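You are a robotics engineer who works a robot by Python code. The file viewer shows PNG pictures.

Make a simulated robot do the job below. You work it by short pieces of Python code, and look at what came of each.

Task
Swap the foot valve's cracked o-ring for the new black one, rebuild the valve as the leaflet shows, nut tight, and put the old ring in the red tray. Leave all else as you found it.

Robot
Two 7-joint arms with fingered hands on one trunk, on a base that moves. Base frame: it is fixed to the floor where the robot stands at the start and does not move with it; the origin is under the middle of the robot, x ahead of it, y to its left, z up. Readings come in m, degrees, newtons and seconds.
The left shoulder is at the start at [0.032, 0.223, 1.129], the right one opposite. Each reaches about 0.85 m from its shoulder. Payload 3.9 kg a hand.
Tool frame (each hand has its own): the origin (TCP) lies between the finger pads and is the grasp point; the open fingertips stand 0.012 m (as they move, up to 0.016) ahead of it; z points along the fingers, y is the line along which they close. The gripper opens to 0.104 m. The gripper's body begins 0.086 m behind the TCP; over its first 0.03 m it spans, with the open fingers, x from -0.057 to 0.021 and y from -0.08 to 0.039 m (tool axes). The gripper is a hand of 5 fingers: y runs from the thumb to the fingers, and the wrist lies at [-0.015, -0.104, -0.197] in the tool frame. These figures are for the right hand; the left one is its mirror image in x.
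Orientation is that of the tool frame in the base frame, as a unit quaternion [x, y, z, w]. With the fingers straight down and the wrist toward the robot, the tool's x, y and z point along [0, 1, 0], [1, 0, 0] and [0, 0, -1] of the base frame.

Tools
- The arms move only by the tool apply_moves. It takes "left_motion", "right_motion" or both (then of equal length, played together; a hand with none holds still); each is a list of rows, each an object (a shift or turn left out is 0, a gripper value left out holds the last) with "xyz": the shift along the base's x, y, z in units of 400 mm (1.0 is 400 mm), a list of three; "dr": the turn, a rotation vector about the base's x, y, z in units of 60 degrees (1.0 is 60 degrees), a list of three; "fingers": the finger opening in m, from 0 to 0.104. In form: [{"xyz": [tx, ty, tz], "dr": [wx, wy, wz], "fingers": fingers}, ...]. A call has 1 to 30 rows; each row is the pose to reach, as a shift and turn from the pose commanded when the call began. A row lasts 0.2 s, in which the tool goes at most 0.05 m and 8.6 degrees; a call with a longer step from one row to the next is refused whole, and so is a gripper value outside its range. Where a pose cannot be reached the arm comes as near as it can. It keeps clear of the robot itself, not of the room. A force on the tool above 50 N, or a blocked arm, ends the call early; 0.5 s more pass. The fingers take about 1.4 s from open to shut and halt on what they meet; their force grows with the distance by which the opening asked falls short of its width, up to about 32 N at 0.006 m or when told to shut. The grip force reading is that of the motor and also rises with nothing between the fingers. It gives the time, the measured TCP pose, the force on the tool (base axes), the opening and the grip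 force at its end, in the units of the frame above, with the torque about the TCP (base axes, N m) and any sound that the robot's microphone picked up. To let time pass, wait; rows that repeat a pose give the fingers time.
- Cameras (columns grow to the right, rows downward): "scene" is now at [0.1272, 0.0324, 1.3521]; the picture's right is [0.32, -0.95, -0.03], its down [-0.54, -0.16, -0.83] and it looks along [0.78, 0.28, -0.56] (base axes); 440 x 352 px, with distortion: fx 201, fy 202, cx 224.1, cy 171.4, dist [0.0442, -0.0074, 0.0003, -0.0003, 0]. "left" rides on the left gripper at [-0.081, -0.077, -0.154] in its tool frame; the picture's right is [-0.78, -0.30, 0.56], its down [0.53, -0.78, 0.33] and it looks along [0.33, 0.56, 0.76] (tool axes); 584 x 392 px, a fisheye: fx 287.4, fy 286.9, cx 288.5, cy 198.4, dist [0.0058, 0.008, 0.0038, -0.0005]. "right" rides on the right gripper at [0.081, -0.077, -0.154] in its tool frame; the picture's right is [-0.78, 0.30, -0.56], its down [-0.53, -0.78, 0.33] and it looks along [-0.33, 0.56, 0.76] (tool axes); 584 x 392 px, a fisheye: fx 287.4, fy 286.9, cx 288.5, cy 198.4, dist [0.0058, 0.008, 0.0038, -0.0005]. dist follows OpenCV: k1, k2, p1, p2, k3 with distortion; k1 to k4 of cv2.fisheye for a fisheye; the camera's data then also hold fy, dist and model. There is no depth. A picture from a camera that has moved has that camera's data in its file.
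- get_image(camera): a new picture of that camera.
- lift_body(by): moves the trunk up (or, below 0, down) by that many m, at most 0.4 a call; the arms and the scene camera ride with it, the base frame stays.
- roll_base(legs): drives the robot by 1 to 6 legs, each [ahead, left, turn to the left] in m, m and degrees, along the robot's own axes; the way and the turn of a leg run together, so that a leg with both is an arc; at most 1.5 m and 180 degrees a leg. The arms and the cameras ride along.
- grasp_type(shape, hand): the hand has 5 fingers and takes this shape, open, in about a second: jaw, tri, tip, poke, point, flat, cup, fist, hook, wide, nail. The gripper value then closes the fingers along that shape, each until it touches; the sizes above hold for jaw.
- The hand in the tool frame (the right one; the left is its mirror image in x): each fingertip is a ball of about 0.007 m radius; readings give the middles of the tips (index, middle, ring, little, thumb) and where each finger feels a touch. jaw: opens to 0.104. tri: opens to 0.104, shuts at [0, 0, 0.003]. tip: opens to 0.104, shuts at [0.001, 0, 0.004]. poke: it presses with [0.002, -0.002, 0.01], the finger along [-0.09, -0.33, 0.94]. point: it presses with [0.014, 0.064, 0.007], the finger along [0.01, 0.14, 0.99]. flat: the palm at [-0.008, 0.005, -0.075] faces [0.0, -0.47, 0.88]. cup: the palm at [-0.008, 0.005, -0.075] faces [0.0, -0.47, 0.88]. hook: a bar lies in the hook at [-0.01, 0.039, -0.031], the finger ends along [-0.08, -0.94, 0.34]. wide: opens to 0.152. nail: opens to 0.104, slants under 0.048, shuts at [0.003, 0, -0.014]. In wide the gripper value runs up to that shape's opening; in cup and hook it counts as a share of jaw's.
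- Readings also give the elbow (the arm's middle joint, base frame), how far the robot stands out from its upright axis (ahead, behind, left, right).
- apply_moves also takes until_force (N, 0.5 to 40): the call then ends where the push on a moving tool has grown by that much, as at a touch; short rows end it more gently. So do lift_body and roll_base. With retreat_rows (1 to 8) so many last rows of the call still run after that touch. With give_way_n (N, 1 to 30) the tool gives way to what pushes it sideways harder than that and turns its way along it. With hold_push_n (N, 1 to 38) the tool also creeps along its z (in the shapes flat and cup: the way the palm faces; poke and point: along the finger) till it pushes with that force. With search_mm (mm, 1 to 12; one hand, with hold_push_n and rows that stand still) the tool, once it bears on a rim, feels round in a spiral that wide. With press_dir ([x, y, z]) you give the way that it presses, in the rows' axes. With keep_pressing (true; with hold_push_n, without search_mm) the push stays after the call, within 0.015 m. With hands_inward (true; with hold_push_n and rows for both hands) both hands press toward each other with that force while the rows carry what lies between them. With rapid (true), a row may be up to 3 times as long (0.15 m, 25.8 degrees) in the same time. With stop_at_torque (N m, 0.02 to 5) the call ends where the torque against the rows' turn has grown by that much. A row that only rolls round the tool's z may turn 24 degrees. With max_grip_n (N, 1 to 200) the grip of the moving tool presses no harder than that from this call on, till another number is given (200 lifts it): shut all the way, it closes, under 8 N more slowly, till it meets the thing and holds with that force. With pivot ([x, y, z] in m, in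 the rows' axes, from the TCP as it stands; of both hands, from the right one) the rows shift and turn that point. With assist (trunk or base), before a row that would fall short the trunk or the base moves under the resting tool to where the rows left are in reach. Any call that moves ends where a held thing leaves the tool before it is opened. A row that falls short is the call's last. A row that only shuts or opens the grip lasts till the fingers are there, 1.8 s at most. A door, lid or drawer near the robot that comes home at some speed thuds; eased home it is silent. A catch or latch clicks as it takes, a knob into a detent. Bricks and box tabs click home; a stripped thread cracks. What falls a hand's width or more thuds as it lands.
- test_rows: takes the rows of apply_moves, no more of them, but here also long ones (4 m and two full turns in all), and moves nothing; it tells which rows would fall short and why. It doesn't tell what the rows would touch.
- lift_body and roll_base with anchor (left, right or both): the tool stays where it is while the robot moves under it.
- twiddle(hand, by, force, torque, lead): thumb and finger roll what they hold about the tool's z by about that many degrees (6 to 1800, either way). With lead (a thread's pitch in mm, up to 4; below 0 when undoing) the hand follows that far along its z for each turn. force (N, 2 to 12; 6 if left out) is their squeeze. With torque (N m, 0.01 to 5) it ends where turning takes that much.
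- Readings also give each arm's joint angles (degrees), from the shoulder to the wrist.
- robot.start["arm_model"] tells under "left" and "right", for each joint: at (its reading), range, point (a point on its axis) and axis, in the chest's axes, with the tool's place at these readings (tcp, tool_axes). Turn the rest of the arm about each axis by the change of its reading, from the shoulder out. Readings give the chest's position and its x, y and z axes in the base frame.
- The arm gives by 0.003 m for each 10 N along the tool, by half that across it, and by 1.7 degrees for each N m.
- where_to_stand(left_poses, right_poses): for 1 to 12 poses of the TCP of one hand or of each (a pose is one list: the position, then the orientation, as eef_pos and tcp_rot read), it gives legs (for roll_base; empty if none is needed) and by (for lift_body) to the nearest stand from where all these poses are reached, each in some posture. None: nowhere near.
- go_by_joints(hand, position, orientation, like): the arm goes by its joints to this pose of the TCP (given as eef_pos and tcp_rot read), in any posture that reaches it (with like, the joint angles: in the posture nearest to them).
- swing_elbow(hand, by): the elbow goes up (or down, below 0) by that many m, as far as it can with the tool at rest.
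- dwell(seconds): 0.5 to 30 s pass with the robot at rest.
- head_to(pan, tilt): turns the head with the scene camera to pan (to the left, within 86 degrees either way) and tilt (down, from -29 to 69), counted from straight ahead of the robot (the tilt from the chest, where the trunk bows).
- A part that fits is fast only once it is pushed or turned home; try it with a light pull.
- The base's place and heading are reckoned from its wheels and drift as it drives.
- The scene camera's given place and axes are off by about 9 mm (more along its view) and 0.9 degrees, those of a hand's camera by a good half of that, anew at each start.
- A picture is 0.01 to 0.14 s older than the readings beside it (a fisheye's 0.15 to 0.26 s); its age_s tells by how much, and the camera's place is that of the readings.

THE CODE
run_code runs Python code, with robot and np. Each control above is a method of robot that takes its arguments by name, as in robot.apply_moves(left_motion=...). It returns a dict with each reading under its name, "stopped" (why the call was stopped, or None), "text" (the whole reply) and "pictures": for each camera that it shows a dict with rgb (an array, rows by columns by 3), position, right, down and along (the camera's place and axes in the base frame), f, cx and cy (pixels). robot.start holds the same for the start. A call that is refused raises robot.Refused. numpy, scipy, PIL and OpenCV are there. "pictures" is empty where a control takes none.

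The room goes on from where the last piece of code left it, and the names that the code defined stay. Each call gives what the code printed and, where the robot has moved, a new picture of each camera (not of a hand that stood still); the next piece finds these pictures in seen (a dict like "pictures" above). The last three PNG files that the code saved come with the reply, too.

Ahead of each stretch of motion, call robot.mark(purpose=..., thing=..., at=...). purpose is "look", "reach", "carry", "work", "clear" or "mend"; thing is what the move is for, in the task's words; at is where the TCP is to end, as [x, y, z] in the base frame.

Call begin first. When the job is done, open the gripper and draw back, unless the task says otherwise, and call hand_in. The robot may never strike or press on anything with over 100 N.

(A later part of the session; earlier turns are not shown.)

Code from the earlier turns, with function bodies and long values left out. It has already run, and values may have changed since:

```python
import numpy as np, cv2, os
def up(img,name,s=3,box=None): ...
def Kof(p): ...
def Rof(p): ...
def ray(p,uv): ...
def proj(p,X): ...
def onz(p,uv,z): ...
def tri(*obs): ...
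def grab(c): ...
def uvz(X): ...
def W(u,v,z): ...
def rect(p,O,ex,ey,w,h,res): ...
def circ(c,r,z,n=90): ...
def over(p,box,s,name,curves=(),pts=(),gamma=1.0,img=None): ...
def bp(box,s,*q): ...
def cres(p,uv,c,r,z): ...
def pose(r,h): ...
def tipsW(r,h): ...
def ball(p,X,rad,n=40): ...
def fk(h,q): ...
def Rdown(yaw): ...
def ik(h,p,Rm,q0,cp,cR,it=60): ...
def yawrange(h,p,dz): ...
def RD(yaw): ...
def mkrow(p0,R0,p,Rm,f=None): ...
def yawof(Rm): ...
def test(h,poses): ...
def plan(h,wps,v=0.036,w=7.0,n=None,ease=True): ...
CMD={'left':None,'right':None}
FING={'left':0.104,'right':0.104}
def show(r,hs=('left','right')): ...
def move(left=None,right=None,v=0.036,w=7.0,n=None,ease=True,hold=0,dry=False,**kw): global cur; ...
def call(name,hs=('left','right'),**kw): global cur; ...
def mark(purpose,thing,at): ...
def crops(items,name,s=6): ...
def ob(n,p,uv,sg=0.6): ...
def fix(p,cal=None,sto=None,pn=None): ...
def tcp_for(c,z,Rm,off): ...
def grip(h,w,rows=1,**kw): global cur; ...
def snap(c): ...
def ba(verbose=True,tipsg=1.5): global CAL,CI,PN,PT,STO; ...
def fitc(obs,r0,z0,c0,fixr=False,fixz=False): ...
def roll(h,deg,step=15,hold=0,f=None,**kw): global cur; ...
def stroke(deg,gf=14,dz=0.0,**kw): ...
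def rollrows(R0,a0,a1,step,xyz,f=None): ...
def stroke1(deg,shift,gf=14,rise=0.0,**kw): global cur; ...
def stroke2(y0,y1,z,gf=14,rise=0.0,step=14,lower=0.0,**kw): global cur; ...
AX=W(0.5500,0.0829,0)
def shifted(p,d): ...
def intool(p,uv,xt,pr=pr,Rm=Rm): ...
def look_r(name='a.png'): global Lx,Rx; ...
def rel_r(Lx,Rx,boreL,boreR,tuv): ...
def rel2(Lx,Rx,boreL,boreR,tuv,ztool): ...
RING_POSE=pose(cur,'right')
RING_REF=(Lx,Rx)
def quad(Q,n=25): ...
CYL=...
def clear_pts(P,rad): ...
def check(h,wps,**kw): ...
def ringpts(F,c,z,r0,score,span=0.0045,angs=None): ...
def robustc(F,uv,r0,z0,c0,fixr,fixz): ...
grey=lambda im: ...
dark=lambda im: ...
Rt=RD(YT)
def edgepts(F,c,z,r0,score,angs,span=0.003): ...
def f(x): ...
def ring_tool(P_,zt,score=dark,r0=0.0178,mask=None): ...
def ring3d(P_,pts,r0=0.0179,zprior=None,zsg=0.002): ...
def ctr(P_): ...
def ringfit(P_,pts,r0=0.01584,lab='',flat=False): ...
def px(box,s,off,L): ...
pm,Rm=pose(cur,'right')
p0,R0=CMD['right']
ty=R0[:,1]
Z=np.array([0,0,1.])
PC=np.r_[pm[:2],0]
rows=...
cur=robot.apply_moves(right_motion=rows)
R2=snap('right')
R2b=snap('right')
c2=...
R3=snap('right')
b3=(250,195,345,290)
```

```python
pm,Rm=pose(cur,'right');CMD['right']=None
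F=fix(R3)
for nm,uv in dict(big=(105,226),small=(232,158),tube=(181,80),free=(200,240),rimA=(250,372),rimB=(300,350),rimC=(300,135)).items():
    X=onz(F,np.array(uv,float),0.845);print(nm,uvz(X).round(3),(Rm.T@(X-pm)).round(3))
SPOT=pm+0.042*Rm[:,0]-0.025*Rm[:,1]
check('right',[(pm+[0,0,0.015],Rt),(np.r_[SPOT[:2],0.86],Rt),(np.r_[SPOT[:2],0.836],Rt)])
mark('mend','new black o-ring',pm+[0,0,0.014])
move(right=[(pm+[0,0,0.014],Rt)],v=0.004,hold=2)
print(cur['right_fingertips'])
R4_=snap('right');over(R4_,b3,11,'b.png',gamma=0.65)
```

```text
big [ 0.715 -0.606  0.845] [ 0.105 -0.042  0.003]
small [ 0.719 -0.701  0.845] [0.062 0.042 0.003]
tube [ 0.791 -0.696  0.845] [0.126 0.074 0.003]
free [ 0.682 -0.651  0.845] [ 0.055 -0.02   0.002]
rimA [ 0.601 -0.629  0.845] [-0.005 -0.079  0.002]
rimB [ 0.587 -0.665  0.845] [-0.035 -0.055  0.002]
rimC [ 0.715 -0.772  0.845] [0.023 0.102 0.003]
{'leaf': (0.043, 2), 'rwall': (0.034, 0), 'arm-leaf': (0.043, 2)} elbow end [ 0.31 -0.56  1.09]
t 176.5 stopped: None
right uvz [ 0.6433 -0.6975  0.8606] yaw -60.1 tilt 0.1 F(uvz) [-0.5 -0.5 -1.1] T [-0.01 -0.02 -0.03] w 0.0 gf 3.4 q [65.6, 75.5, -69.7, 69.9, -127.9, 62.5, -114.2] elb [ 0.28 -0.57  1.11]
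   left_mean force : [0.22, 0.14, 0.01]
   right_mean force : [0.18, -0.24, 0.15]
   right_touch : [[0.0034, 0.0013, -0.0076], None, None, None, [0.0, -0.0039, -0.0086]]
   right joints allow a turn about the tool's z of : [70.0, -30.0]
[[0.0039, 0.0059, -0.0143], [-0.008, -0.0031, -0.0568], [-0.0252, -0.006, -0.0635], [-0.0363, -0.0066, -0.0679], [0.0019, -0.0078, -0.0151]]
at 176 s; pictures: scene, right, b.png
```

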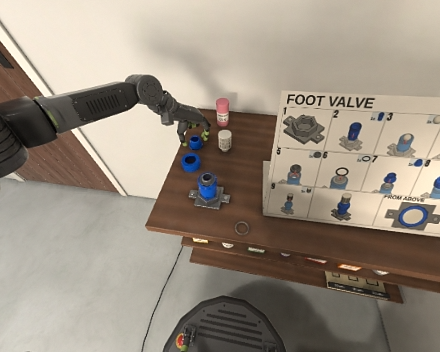

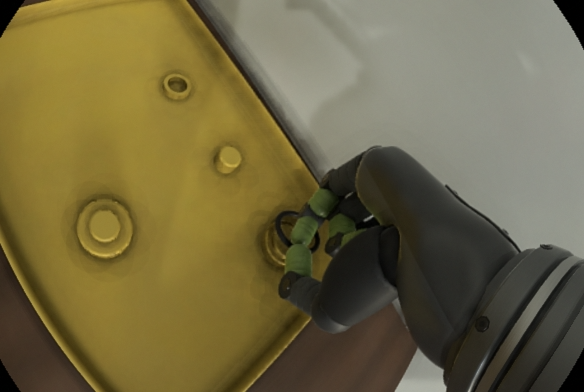

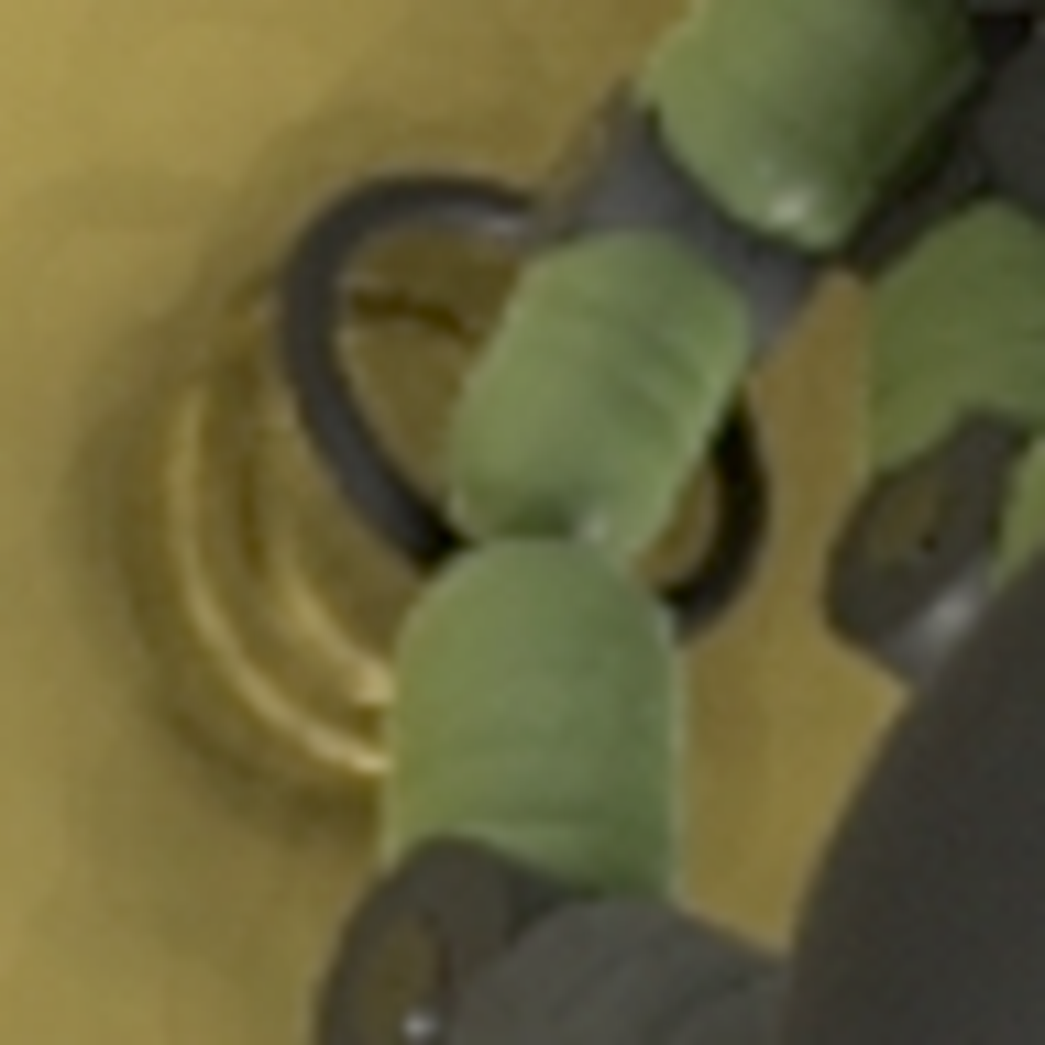

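```python
p0,R0=CMD['right']
SPOT=p0+0.050*R0[:,0]-0.034*R0[:,1]
print(uvz(SPOT))
check('right',[(np.r_[SPOT[:2],0.86],Rt),(np.r_[SPOT[:2],0.836],Rt)])
mark('mend','new black o-ring',np.r_[SPOT[:2],0.838])
move(right=[(p0+0.8*(SPOT-p0)+[0,0,0.001],Rt),(np.r_[SPOT[:2],0.852],Rt)],v=0.014)
if not cur['stopped']:
    move(right=[(np.r_[SPOT[:2],0.830],Rt)],v=0.003,ease=False,until_force=2.2)
print(cur['right_fingertips'])
R5_=snap('right');over(R5_,b3,11,'b.png',gamma=0.65)
```

```text
[ 0.6706 -0.6406  0.8614]
{'leaf': (0.032, 2), 'arm-leaf': (0.032, 2)} elbow end [ 0.31 -0.56  1.09]
t 178.2 stopped: None
right uvz [ 0.6696 -0.644   0.8524] yaw -60.1 tilt 0.1 F(uvz) [-0.9  0.4 -0.1] T [-0.   -0.01 -0.02] w 0.0 gf 3.0 q [66.0, 70.8, -69.9, 73.9, -132.4, 67.8, -106.9] elb [ 0.3  -0.56  1.1 ]
   right_touch : [[0.0027, 0.0006, -0.008], None, None, None, [0.001, -0.0029, -0.0091]]
   right joints allow a turn about the tool's z of : [70.0, -40.0]
t 180.2 stopped: stopped in row 8 (right hand): the force on the tool changed by as much as was asked; the commanded pose now lies on the row's line, as far along as the tool got
right uvz [ 0.6704 -0.6439  0.838 ] yaw -60.1 tilt 0.1 F(uvz) [1.6 0.1 0.2] T [ 0.    0.01 -0.03] w 0.0 gf 2.9 q [64.7, 70.0, -70.3, 72.7, -132.9, 66.0, -106.0] elb [ 0.31 -0.56  1.09]
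   right_touch : [[0.0028, 0.0008, -0.0083], None, None, None, [0.0021, -0.0023, -0.0098]]
   right joints allow a turn about the tool's z of : [70.0, -40.0]
   stopped in row 8 (right hand) : the force on the tool changed by as much as was asked; the commanded pose now lies on the row's line, as far along as the tool got
[[0.0053, 0.0066, -0.0142], [-0.0094, -0.004, -0.0536], [-0.0256, -0.0059, -0.0607], [-0.0362, -0.0081, -0.0668], [0.0022, -0.009, -0.0152]]
at 180 s; pictures: scene, right, b.png
```

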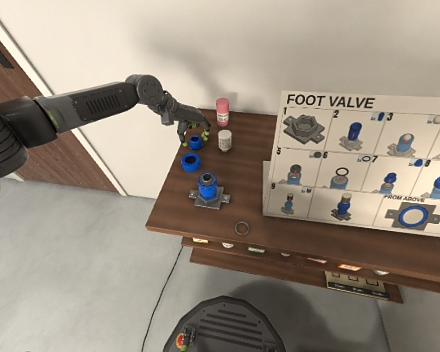

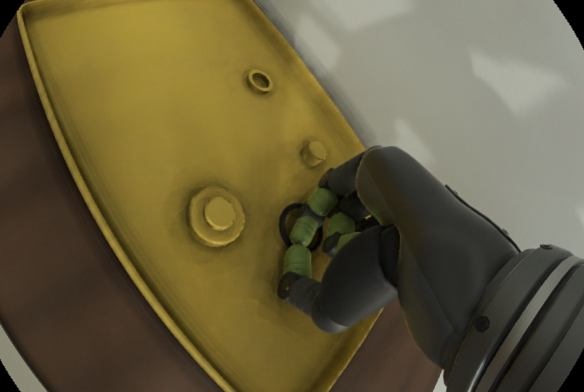

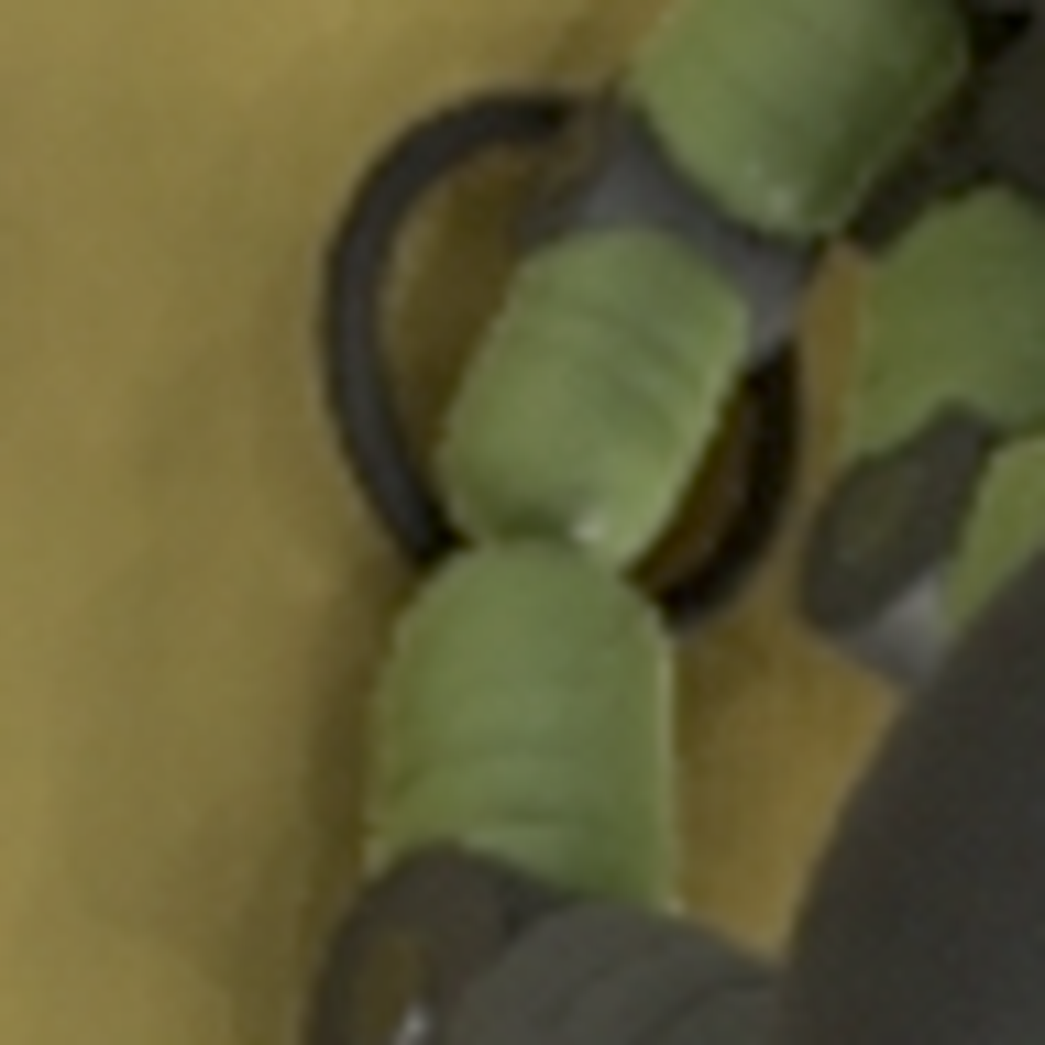

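```python
c5=px(np.array(b3),11,(0,0),[(555,117),(500,118),(440,145),(390,195),(358,260),(353,340),(362,420),(388,490),(425,545),(690,600),(735,560),(765,495),(775,420),(768,360)])
x=ringfit(R5_,c5,lab='free');xf=ringfit(R5_,c5,lab='flat',flat=True)
pm,Rm=pose(cur,'right')
Fz=fix(R5_);xx=fitc([(Fz,c5)],0.01584,pm[2]+0.0088,pm,False,True)
NEWC=np.r_[xx[:2],pm[2]+0.0088];print('tool',Rm.T@(NEWC-pm))
T=tcp_for(NEWC,0.848,Rt,(0.0008,-0.0002))
mark('mend','new black o-ring',T)
p0,R0=CMD['right'] if CMD['right'] is not None else (pm,Rm)
CMD['right']=None
p0,R0=pm,Rm
rows=[mkrow(p0,R0,p0+0.0005*Z,Rt),mkrow(p0,R0,p0+0.0005*Z,Rt,0.009),mkrow(p0,R0,p0+0.004*Z,Rt,0.009),mkrow(p0,R0,p0+0.009*Z,Rt,0.009),
      mkrow(p0,R0,p0+0.5*(T-p0)*[1,1,0]+0.010*Z,Rt,0.026),mkrow(p0,R0,T,Rt,0.044),mkrow(p0,R0,T,Rt,0.044),mkrow(p0,R0,T,Rt,0.044)]
cur=robot.apply_moves(right_motion=rows);FING['right']=0.044;CMD['right']=None
show(cur,('right',));print(cur['right_fingertips'])
R6_=snap('right');over(R6_,b3,11,'b.png',gamma=0.65)
```

```text
free tool [ 0.0042  0.0129 -0.0102] world [ 0.6804 -0.6529  0.8482] lean [2.2 2. ] rms 0.72 sd [0.0004 0.0005 0.0008 0.0096 0.0099]
flat tool [ 0.0035  0.0138 -0.0087] world [ 0.6803 -0.6541  0.8467] lean [0. 0.] rms 1.45 sd [0.0005 0.0005 0.0008 0.     0.    ]
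circle uv [ 0.6804 -0.654 ] r 0.0159 z 0.8468 rms 0.0002
tool [ 0.0036  0.0138 -0.0088]
t 182.6 stopped: None
right uvz [ 0.6799 -0.6534  0.8476] yaw -60.1 tilt 0.1 F(uvz) [-0.4 -0.1 -0.3] T [-0.04 -0.02  0.  ] w 0.0427 gf 0.0 q [66.4, 68.8, -69.6, 69.0, -132.1, 66.1, -109.5] elb [ 0.32 -0.55  1.09]
   left_mean force : [-0.25, 0.26, 0.01]
   right_mean force : [0.33, 0.05, -0.09]
   right joints allow a turn about the tool's z of : [60.0, -40.0]
[[0.0005, 0.0292, -0.0142], [-0.009, -0.0043, -0.0483], [-0.0251, -0.0073, -0.0554], [-0.0371, -0.0078, -0.0621], [-0.0004, -0.0303, -0.0143]]
at 183 s; pictures: scene, right, b.png
```

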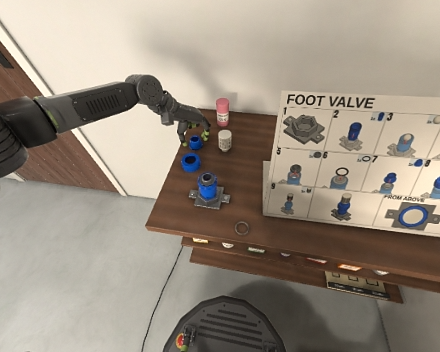

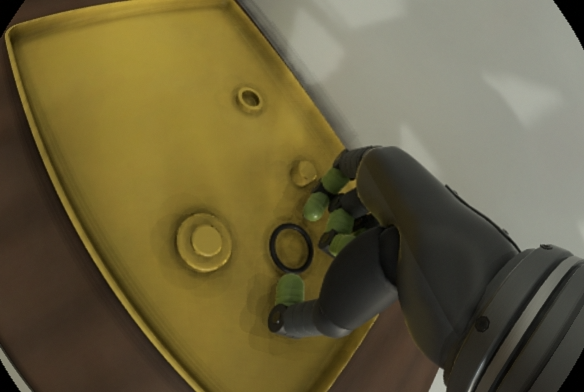

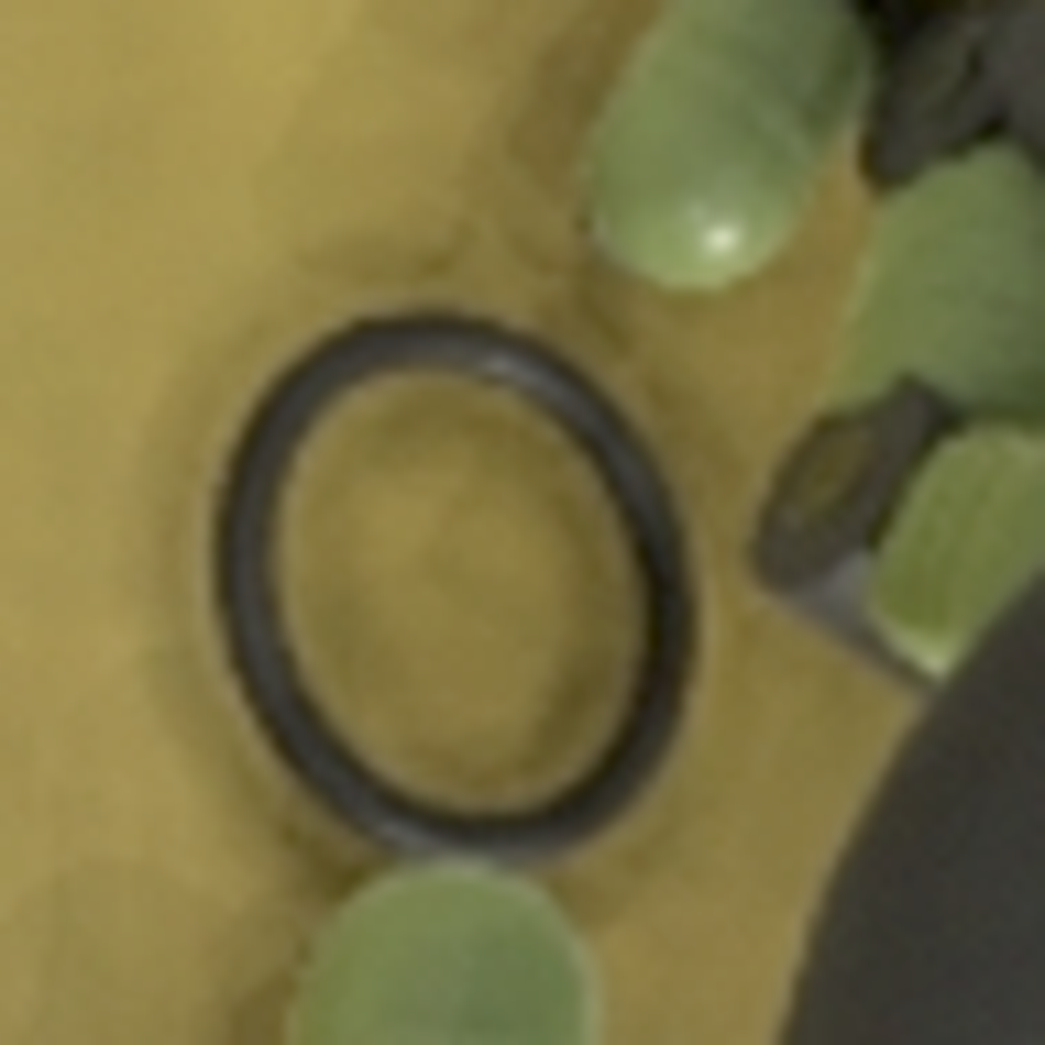

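```python
c6=px(np.array(b3),11,(0,0),[(430,340),(360,352),(300,395),(260,465),(243,555),(252,650),(290,735),(350,800),(420,833),(490,840),(560,820),(625,765),(662,690),(668,610),(652,520),(612,440),(555,380),(490,350)])
pm,Rm=pose(cur,'right')
ringfit(R6_,c6,lab='free');ringfit(R6_,c6,lab='flat',flat=True)
xx=fitc([(fix(R6_),c6)],0.01584,0.8468,pm,False,True)
NEWC=np.r_[xx[:2],0.8468];print('tool',Rm.T@(NEWC-pm))
T=tcp_for(NEWC,0.8405,Rt,(0.0010,-0.0002));print(uvz(T))
mark('reach','new black o-ring',np.r_[T[:2],0.838])
move(right=[(T,Rt)],v=0.004)
move(right=[(np.r_[T[:2],0.833],Rt)],v=0.002,ease=False,until_force=2.5)
R7_=snap('right');over(R7_,b3,11,'b.png',gamma=0.65)
```

```text
free tool [-0.0016  0.0054  0.0028] world [ 0.6812 -0.6588  0.8448] lean [0.  2.4] rms 0.76 sd [0.0003 0.0003 0.0006 0.009  0.0089]
flat tool [-0.0008  0.0047  0.0014] world [ 0.6815 -0.6579  0.8462] lean [0. 0.] rms 1.34 sd [0.0004 0.0004 0.0007 0.     0.    ]
circle uv [ 0.6817 -0.6574] r 0.0158 z 0.8468 rms 0.0002
tool [-0.0005  0.0044  0.0008]
[ 0.6809 -0.6581  0.8405]
t 183.5 stopped: None
right uvz [ 0.6797 -0.6584  0.8391] yaw -60.1 tilt 0.1 F(uvz) [ 0.2 -0.5 -0.5] T [ 0.   -0.06  0.  ] w 0.0432 gf 0.0 q [65.8, 68.2, -69.8, 67.4, -132.1, 64.7, -109.8] elb [ 0.32 -0.55  1.09]
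   right joints allow a turn about the tool's z of : [60.0, -40.0]
t 184.8 stopped: stopped in row 4 (right hand): the force on the tool changed by as much as was asked; the commanded pose now lies on the row's line, as far along as the tool got
right uvz [ 0.6789 -0.6584  0.837 ] yaw -60.1 tilt 0.1 F(uvz) [ 0.5 -0.4  0.5] T [ 0.    0.01 -0.02] w 0.0442 gf 0.1 q [65.5, 68.1, -69.8, 67.2, -132.2, 64.4, -109.7] elb [ 0.31 -0.55  1.09]
   right joints allow a turn about the tool's z of : [60.0, -40.0]
   stopped in row 4 (right hand) : the force on the tool changed by as much as was asked; the commanded pose now lies on the row's line, as far along as the tool got
at 185 s; pictures: scene, right, b.png
```

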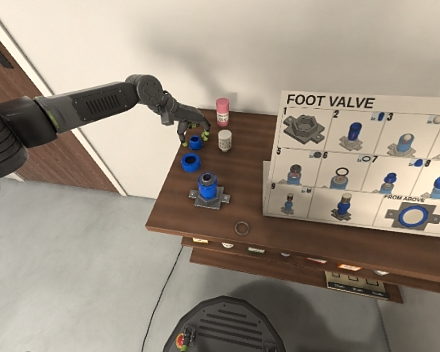

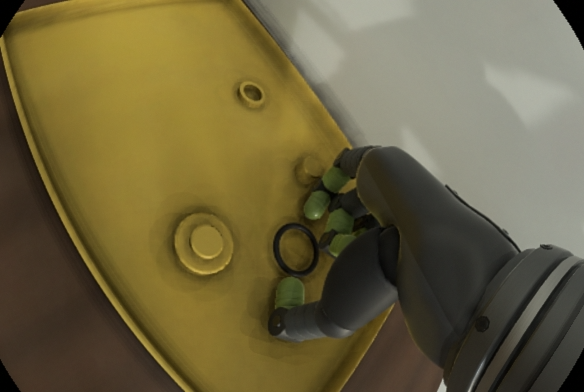

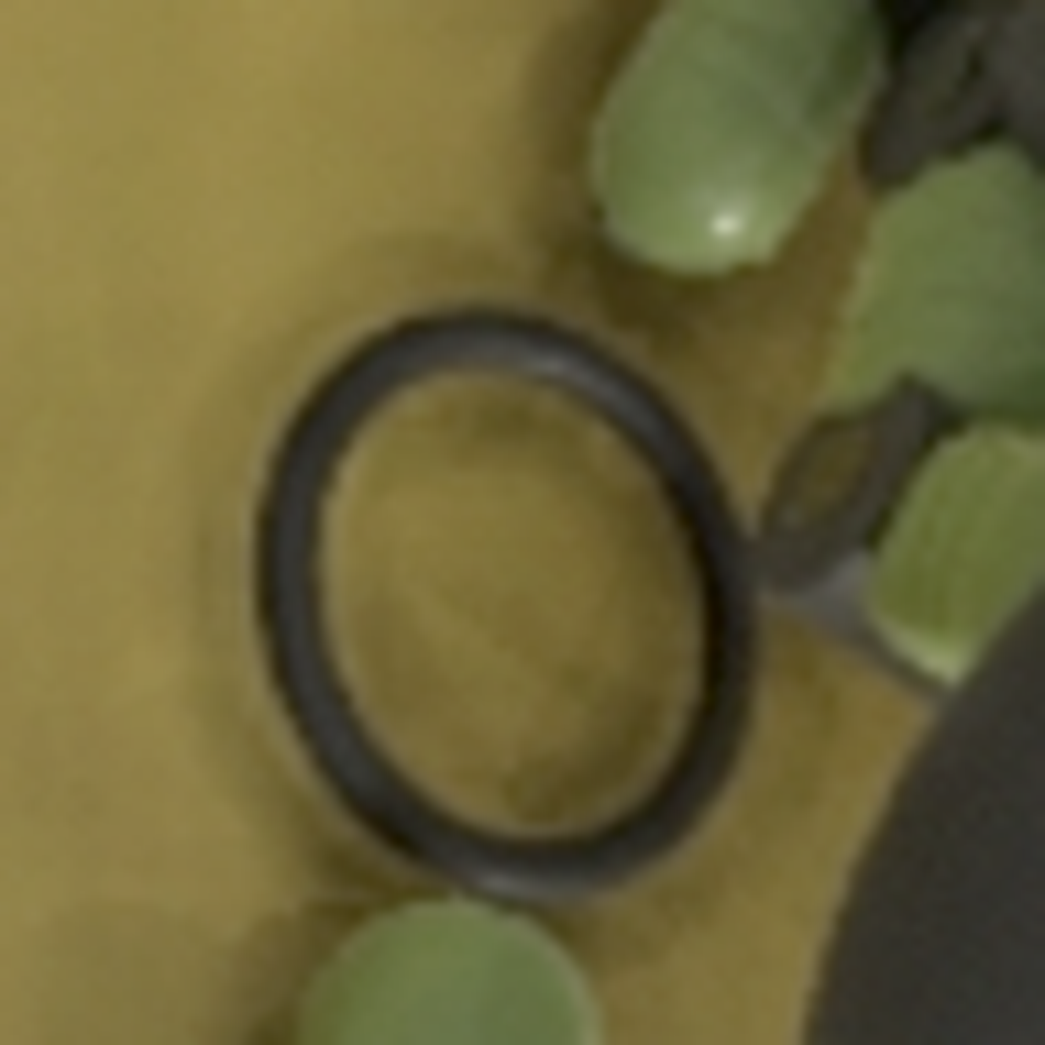

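```python
c7=px(np.array(b3),11,(0,0),[(485,340),(415,352),(350,398),(305,470),(288,565),(298,665),(338,755),(400,825),(470,860),(540,868),(615,848),(680,795),(720,715),(728,630),(712,535),(672,450),(612,385),(550,352)])
ringfit(R7_,c7,lab='flat',flat=True)
grip('right',0.0,4,max_grip_n=5,hold_push_n=3.5)
print(cur['right_fingertips'])
R8_=snap('right');over(R8_,b3,11,'b.png',gamma=0.65)
```

```text
flat tool [ 0.0019  0.0009 -0.0092] world [ 0.681  -0.6583  0.8462] lean [0. 0.] rms 1.15 sd [0.0003 0.0003 0.0006 0.     0.    ]
t 186.8 stopped: None
right uvz [ 0.6792 -0.658   0.8368] yaw -60.1 tilt 0.2 F(uvz) [-0.5  0.5  3.6] T [-0.   -0.03 -0.03] w 0.0301 gf 5.2 q [65.5, 67.9, -69.8, 67.0, -132.3, 64.3, -109.6] elb [ 0.32 -0.55  1.09]
   left_mean force : [-0.04, -0.04, -0.38]
   right_mean force : [-0.74, -0.15, 4.08]
   right_touch : [[-0.0001, 0.0172, -0.0083], None, None, None, [0.0006, -0.0184, -0.0079]]
   right joints allow a turn about the tool's z of : [60.0, -40.0]
[[0.0024, 0.0207, -0.0145], [-0.0088, -0.0025, -0.0558], [-0.0246, -0.0067, -0.0638], [-0.0371, -0.0059, -0.0689], [0.0027, -0.024, -0.0148]]
at 187 s; pictures: scene, right, b.png
```

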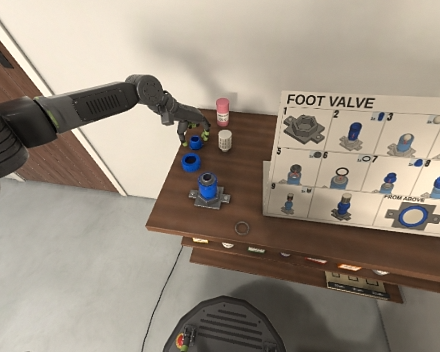

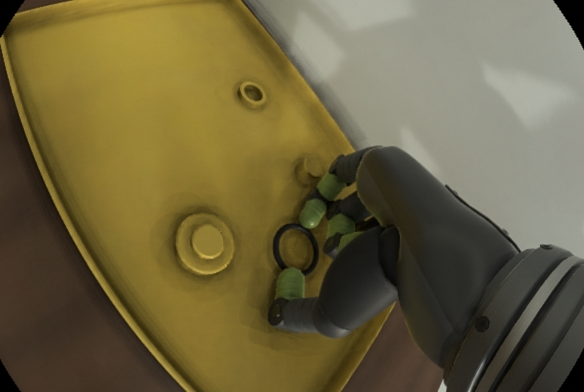

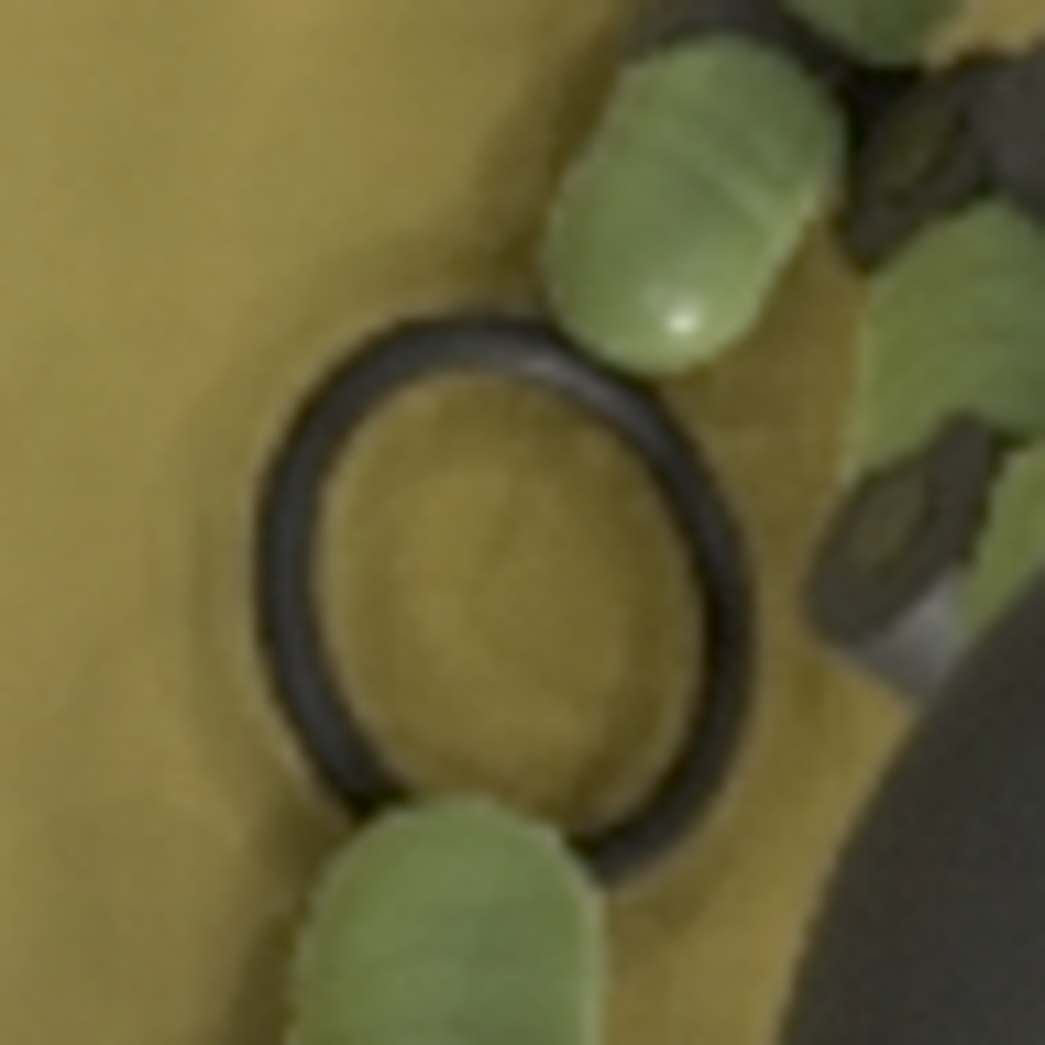

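```python
pm,Rm=pose(cur,'right');CMD['right']=None
mark('carry','new black o-ring',W(0.5518,0.0808,0.918))
move(right=[(pm+[0,0,0.012],Rt),(pm+[0,0,0.035]+W(-0.006,-0.003,0),Rt)],v=0.008,ease=False)
print(cur['right_fingertips'])
R9_=snap('right');over(R9_,b3,11,'b.png',gamma=0.65)
print(RING_POSE, CYL)
WP=[(W(0.635,-0.670,0.935),RD(-60)),(W(0.595,-0.61,0.985),RD(-42)),(W(0.55,-0.45,1.0),RD(-5)),(W(0.535,-0.27,1.0),RD(28)),(W(0.525,-0.12,1.03),RD(36)),(W(0.535,0.02,1.0),RD(32)),(W(0.5515,0.0805,0.945),RD(29.8))]
check('right',WP,v=0.04)
move(right=WP,v=0.04,dry=True)
```

```text
t 188.3 stopped: None
right uvz [ 0.6747 -0.6603  0.8709] yaw -59.7 tilt 0.4 F(uvz) [-0.5 -0.2 -0.5] T [ 0.01 -0.01  0.  ] w 0.0295 gf 5.2 q [68.1, 70.4, -68.4, 70.0, -130.6, 68.0, -112.4] elb [ 0.31 -0.56  1.1 ]
   right_touch : [[-0.0007, 0.0176, -0.0087], None, None, None, [0.001, -0.0194, -0.0077]]
   right joints allow a turn about the tool's z of : [60.0, -40.0]
[[0.002, 0.021, -0.014], [-0.0088, -0.0034, -0.0573], [-0.0251, -0.0063, -0.0644], [-0.0371, -0.0059, -0.0689], [0.0027, -0.024, -0.0148]]
(array([0.3068, 0.4656, 0.9179]), array([[-0.9784,  0.2068, -0.0012],
       [ 0.2068,  0.9784,  0.0082],
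       [ 0.0028,  0.0077, -1.    ]])) {'valve': (0.55, 0.083, 0.024, 0.932), 'strainer': (0.744, 0.076, 0.021, 0.91), 'nut': (0.657, 0.164, 0.03, 0.87), 'con': (0.748, 0.178, 0.022, 0.872), 'pink': (0.883, 0.113, 0.024, 0.96)}
{'leaf': (0.037, 10), 'rwall': (0.05, 1), 'valve': (0.019, 27)} elbow end [ 0.51 -0.28  1.09]
28 rows; every row is in reach
right fingertips at the last pose, as now bent (base frame): [[0.31, 0.488, 0.957], [0.316, 0.461, 1.0], [0.331, 0.455, 1.007], [0.343, 0.453, 1.012], [0.301, 0.443, 0.958]]
at 188 s; pictures: scene, right, b.png
```

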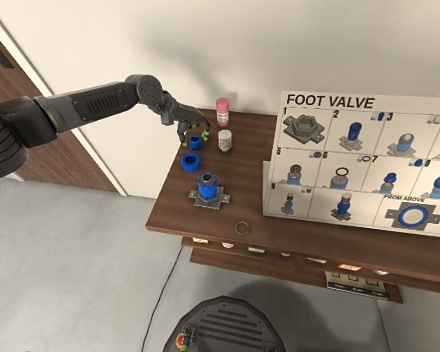

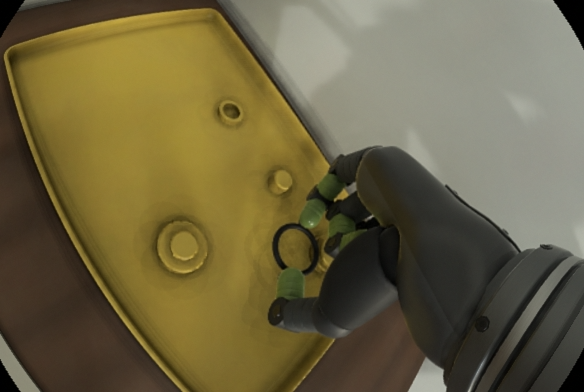

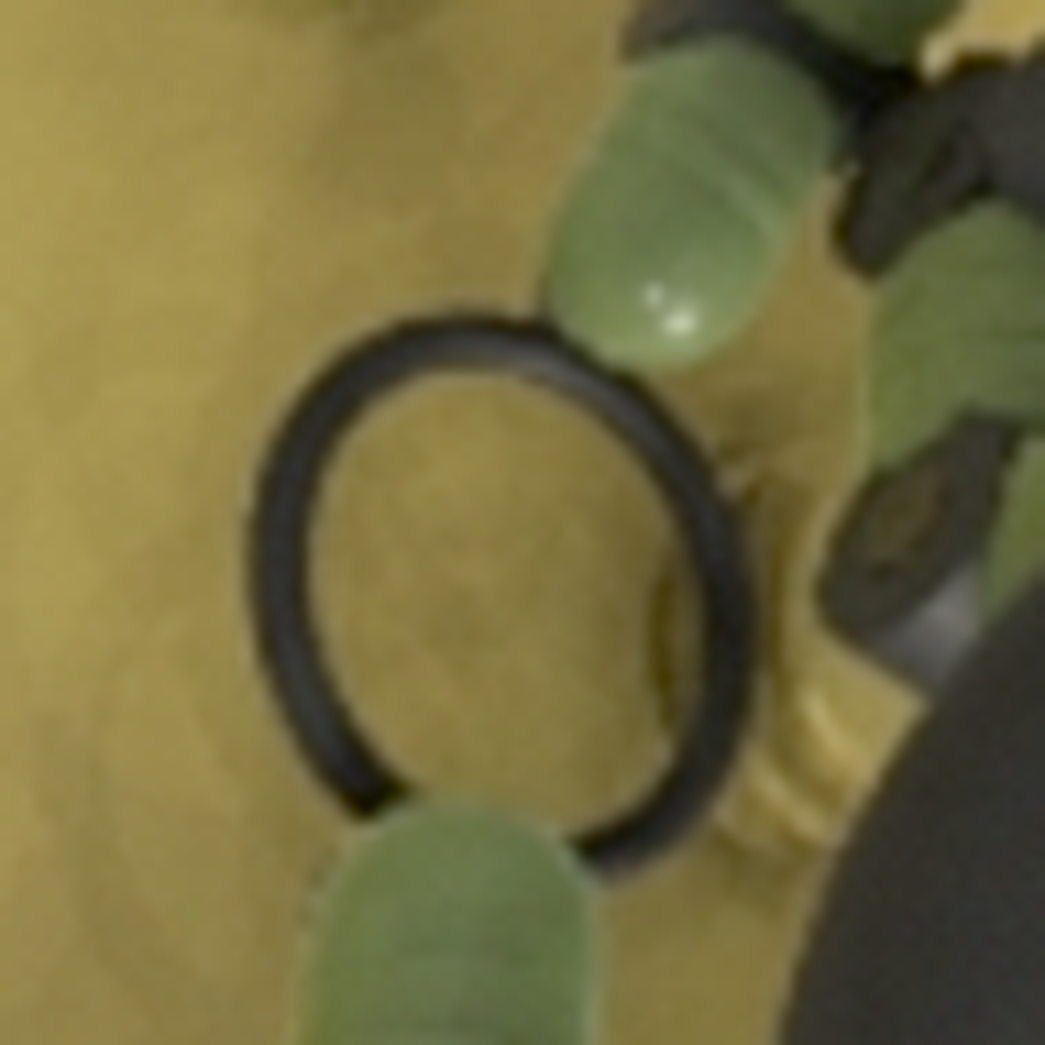

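```python
move(right=WP,v=0.04,hold=2)
print(cur['right_fingertips'])
Ra=snap('right');La=snap('left')
over(Ra,(235,195,345,305),9,'b.png',gamma=0.75)
up(La['rgb'],'a.png',2)
```

```text
t 195.0 stopped: None
right uvz [0.5525 0.0795 0.9441] yaw 30.0 tilt 0.2 F(uvz) [ 0.1 -0.1  0.1] T [ 0.03 -0.02  0.  ] w 0.0292 gf 5.4 q [84.3, 9.6, -82.2, 110.3, -131.1, 86.2, -110.5] elb [ 0.51 -0.28  1.1 ]
   left_mean force : [-0.12, -0.33, -0.06]
   right_mean force : [-0.2, -0.18, 0.04]
   right_touch : [[-0.0012, 0.0167, -0.0077], None, None, None, [0.0013, -0.0179, -0.008]]
   right joints allow a turn about the tool's z of : [120.0, -40.0]
[[0.003, 0.0208, -0.0136], [-0.0088, -0.0034, -0.0573], [-0.0252, -0.0052, -0.0642], [-0.0371, -0.0059, -0.0689], [0.0011, -0.0243, -0.0136]]
at 195 s; pictures: scene, right, b.png, a.png
```

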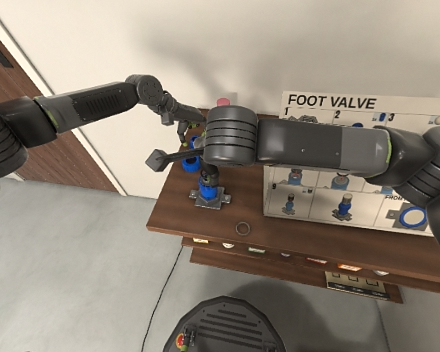

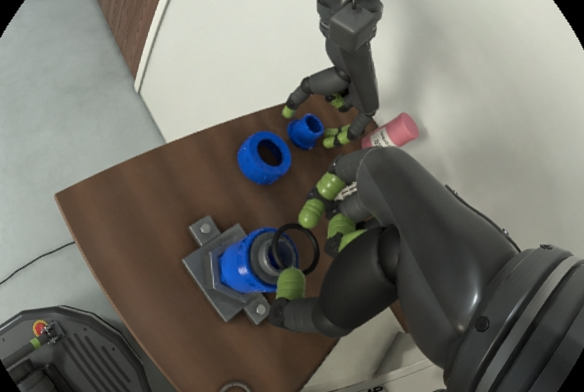

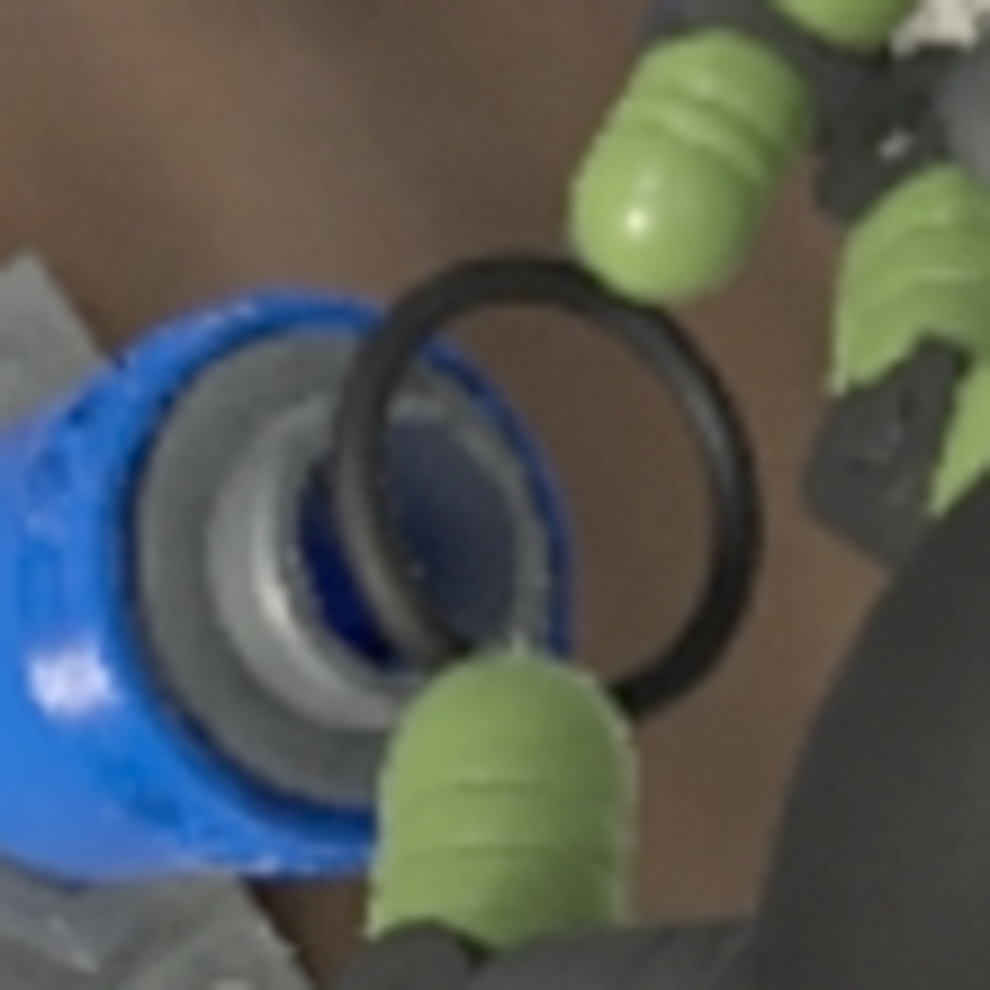

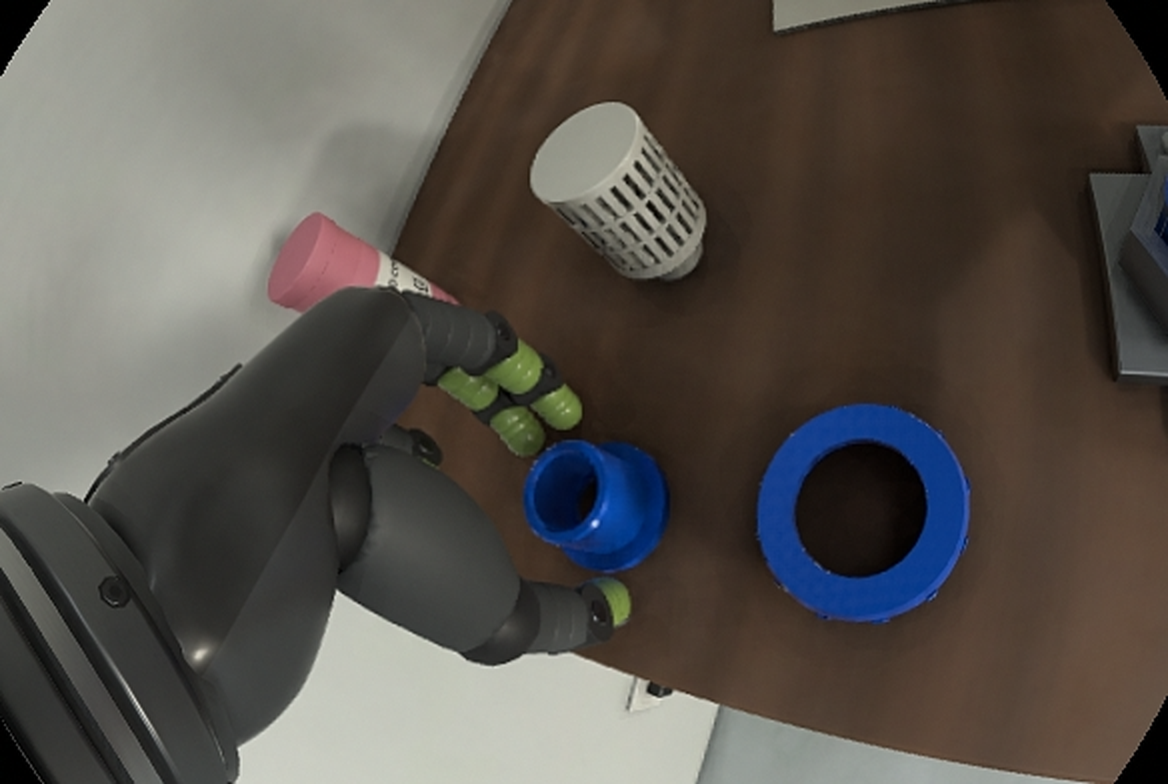

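```python
bA=np.array((235,195,345,305))
cr=px(bA,9,(0,0),[(520,280),(460,290),(405,330),(368,395),(355,470),(365,550),(400,615),(440,655),(640,695),(695,660),(730,590),(738,510),(722,425),(685,360),(635,315),(575,288)])
xr=ringfit(Ra,cr,lab='ring');xr=ringfit(Ra,cr,lab='flat',flat=True)
pm,Rm=pose(cur,'right')
xx=fitc([(fix(Ra),cr)],0.01584,pm[2]+0.0085,pm,False,True);rt=Rm.T@(np.r_[xx[:2],pm[2]+0.0085]-pm);print('ring tool',rt)
bore=px(bA,9,(0,0),[(410,420),(455,432),(495,480),(517,550),(515,620),(300,520),(303,570),(330,630),(380,670),(320,460)])
xb=fitc([(fix(Ra),bore)],0.0102,0.9312,AX,False,True);bt=Rm.T@(np.r_[xb[:2],0.9312]-pm);print('boss tool',bt)
over(fix(Ra),tuple(bA),9,'b.png',gamma=0.75,curves=[circ(xb,0.0102,0.9312),circ(xb,0.0131,0.9312),circ(xb,0.0131,0.9312-0.0083),circ(xb,0.0207,0.9229),circ(xx,0.01584,pm[2]+0.0085)])
# same numbers from the picture of the old ring round the boss
Ro=RING_REF[1];po,Rmo=pose(Ro['rd'],'right')
over(fix(Ro),tuple(bA),9,'a.png',gamma=0.75,curves=[circ(xb,0.0102,0.9312),circ(xb,0.0131,0.9312),circ(xb,0.0131,0.9312-0.0083),circ(xb,0.0207,0.9229),circ(po+Rmo@rt,0.01584,po[2]+0.0085)])
```

```text
ring tool [ 0.002  -0.0014 -0.0087] world [0.5503 0.0805 0.9528] lean [-61.5  62.2] rms 0.97 sd [0.0004 0.0004 0.0008 0.0852 0.0782]
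flat tool [ 0.0041 -0.0036 -0.0149] world [0.5473 0.0813 0.959 ] lean [0. 0.] rms 2.38 sd [0.0008 0.0008 0.0014 0.     0.    ]
circle uv [0.552  0.0799] r 0.0165 z 0.9526 rms 0.0004
ring tool [ 0.0006 -0.0003 -0.0085]
circle uv [0.5529 0.079 ] r 0.0104 z 0.9312 rms 0.0002
boss tool [-0.0005  0.0001  0.0129]
at 195 s; pictures: b.png, a.png
```

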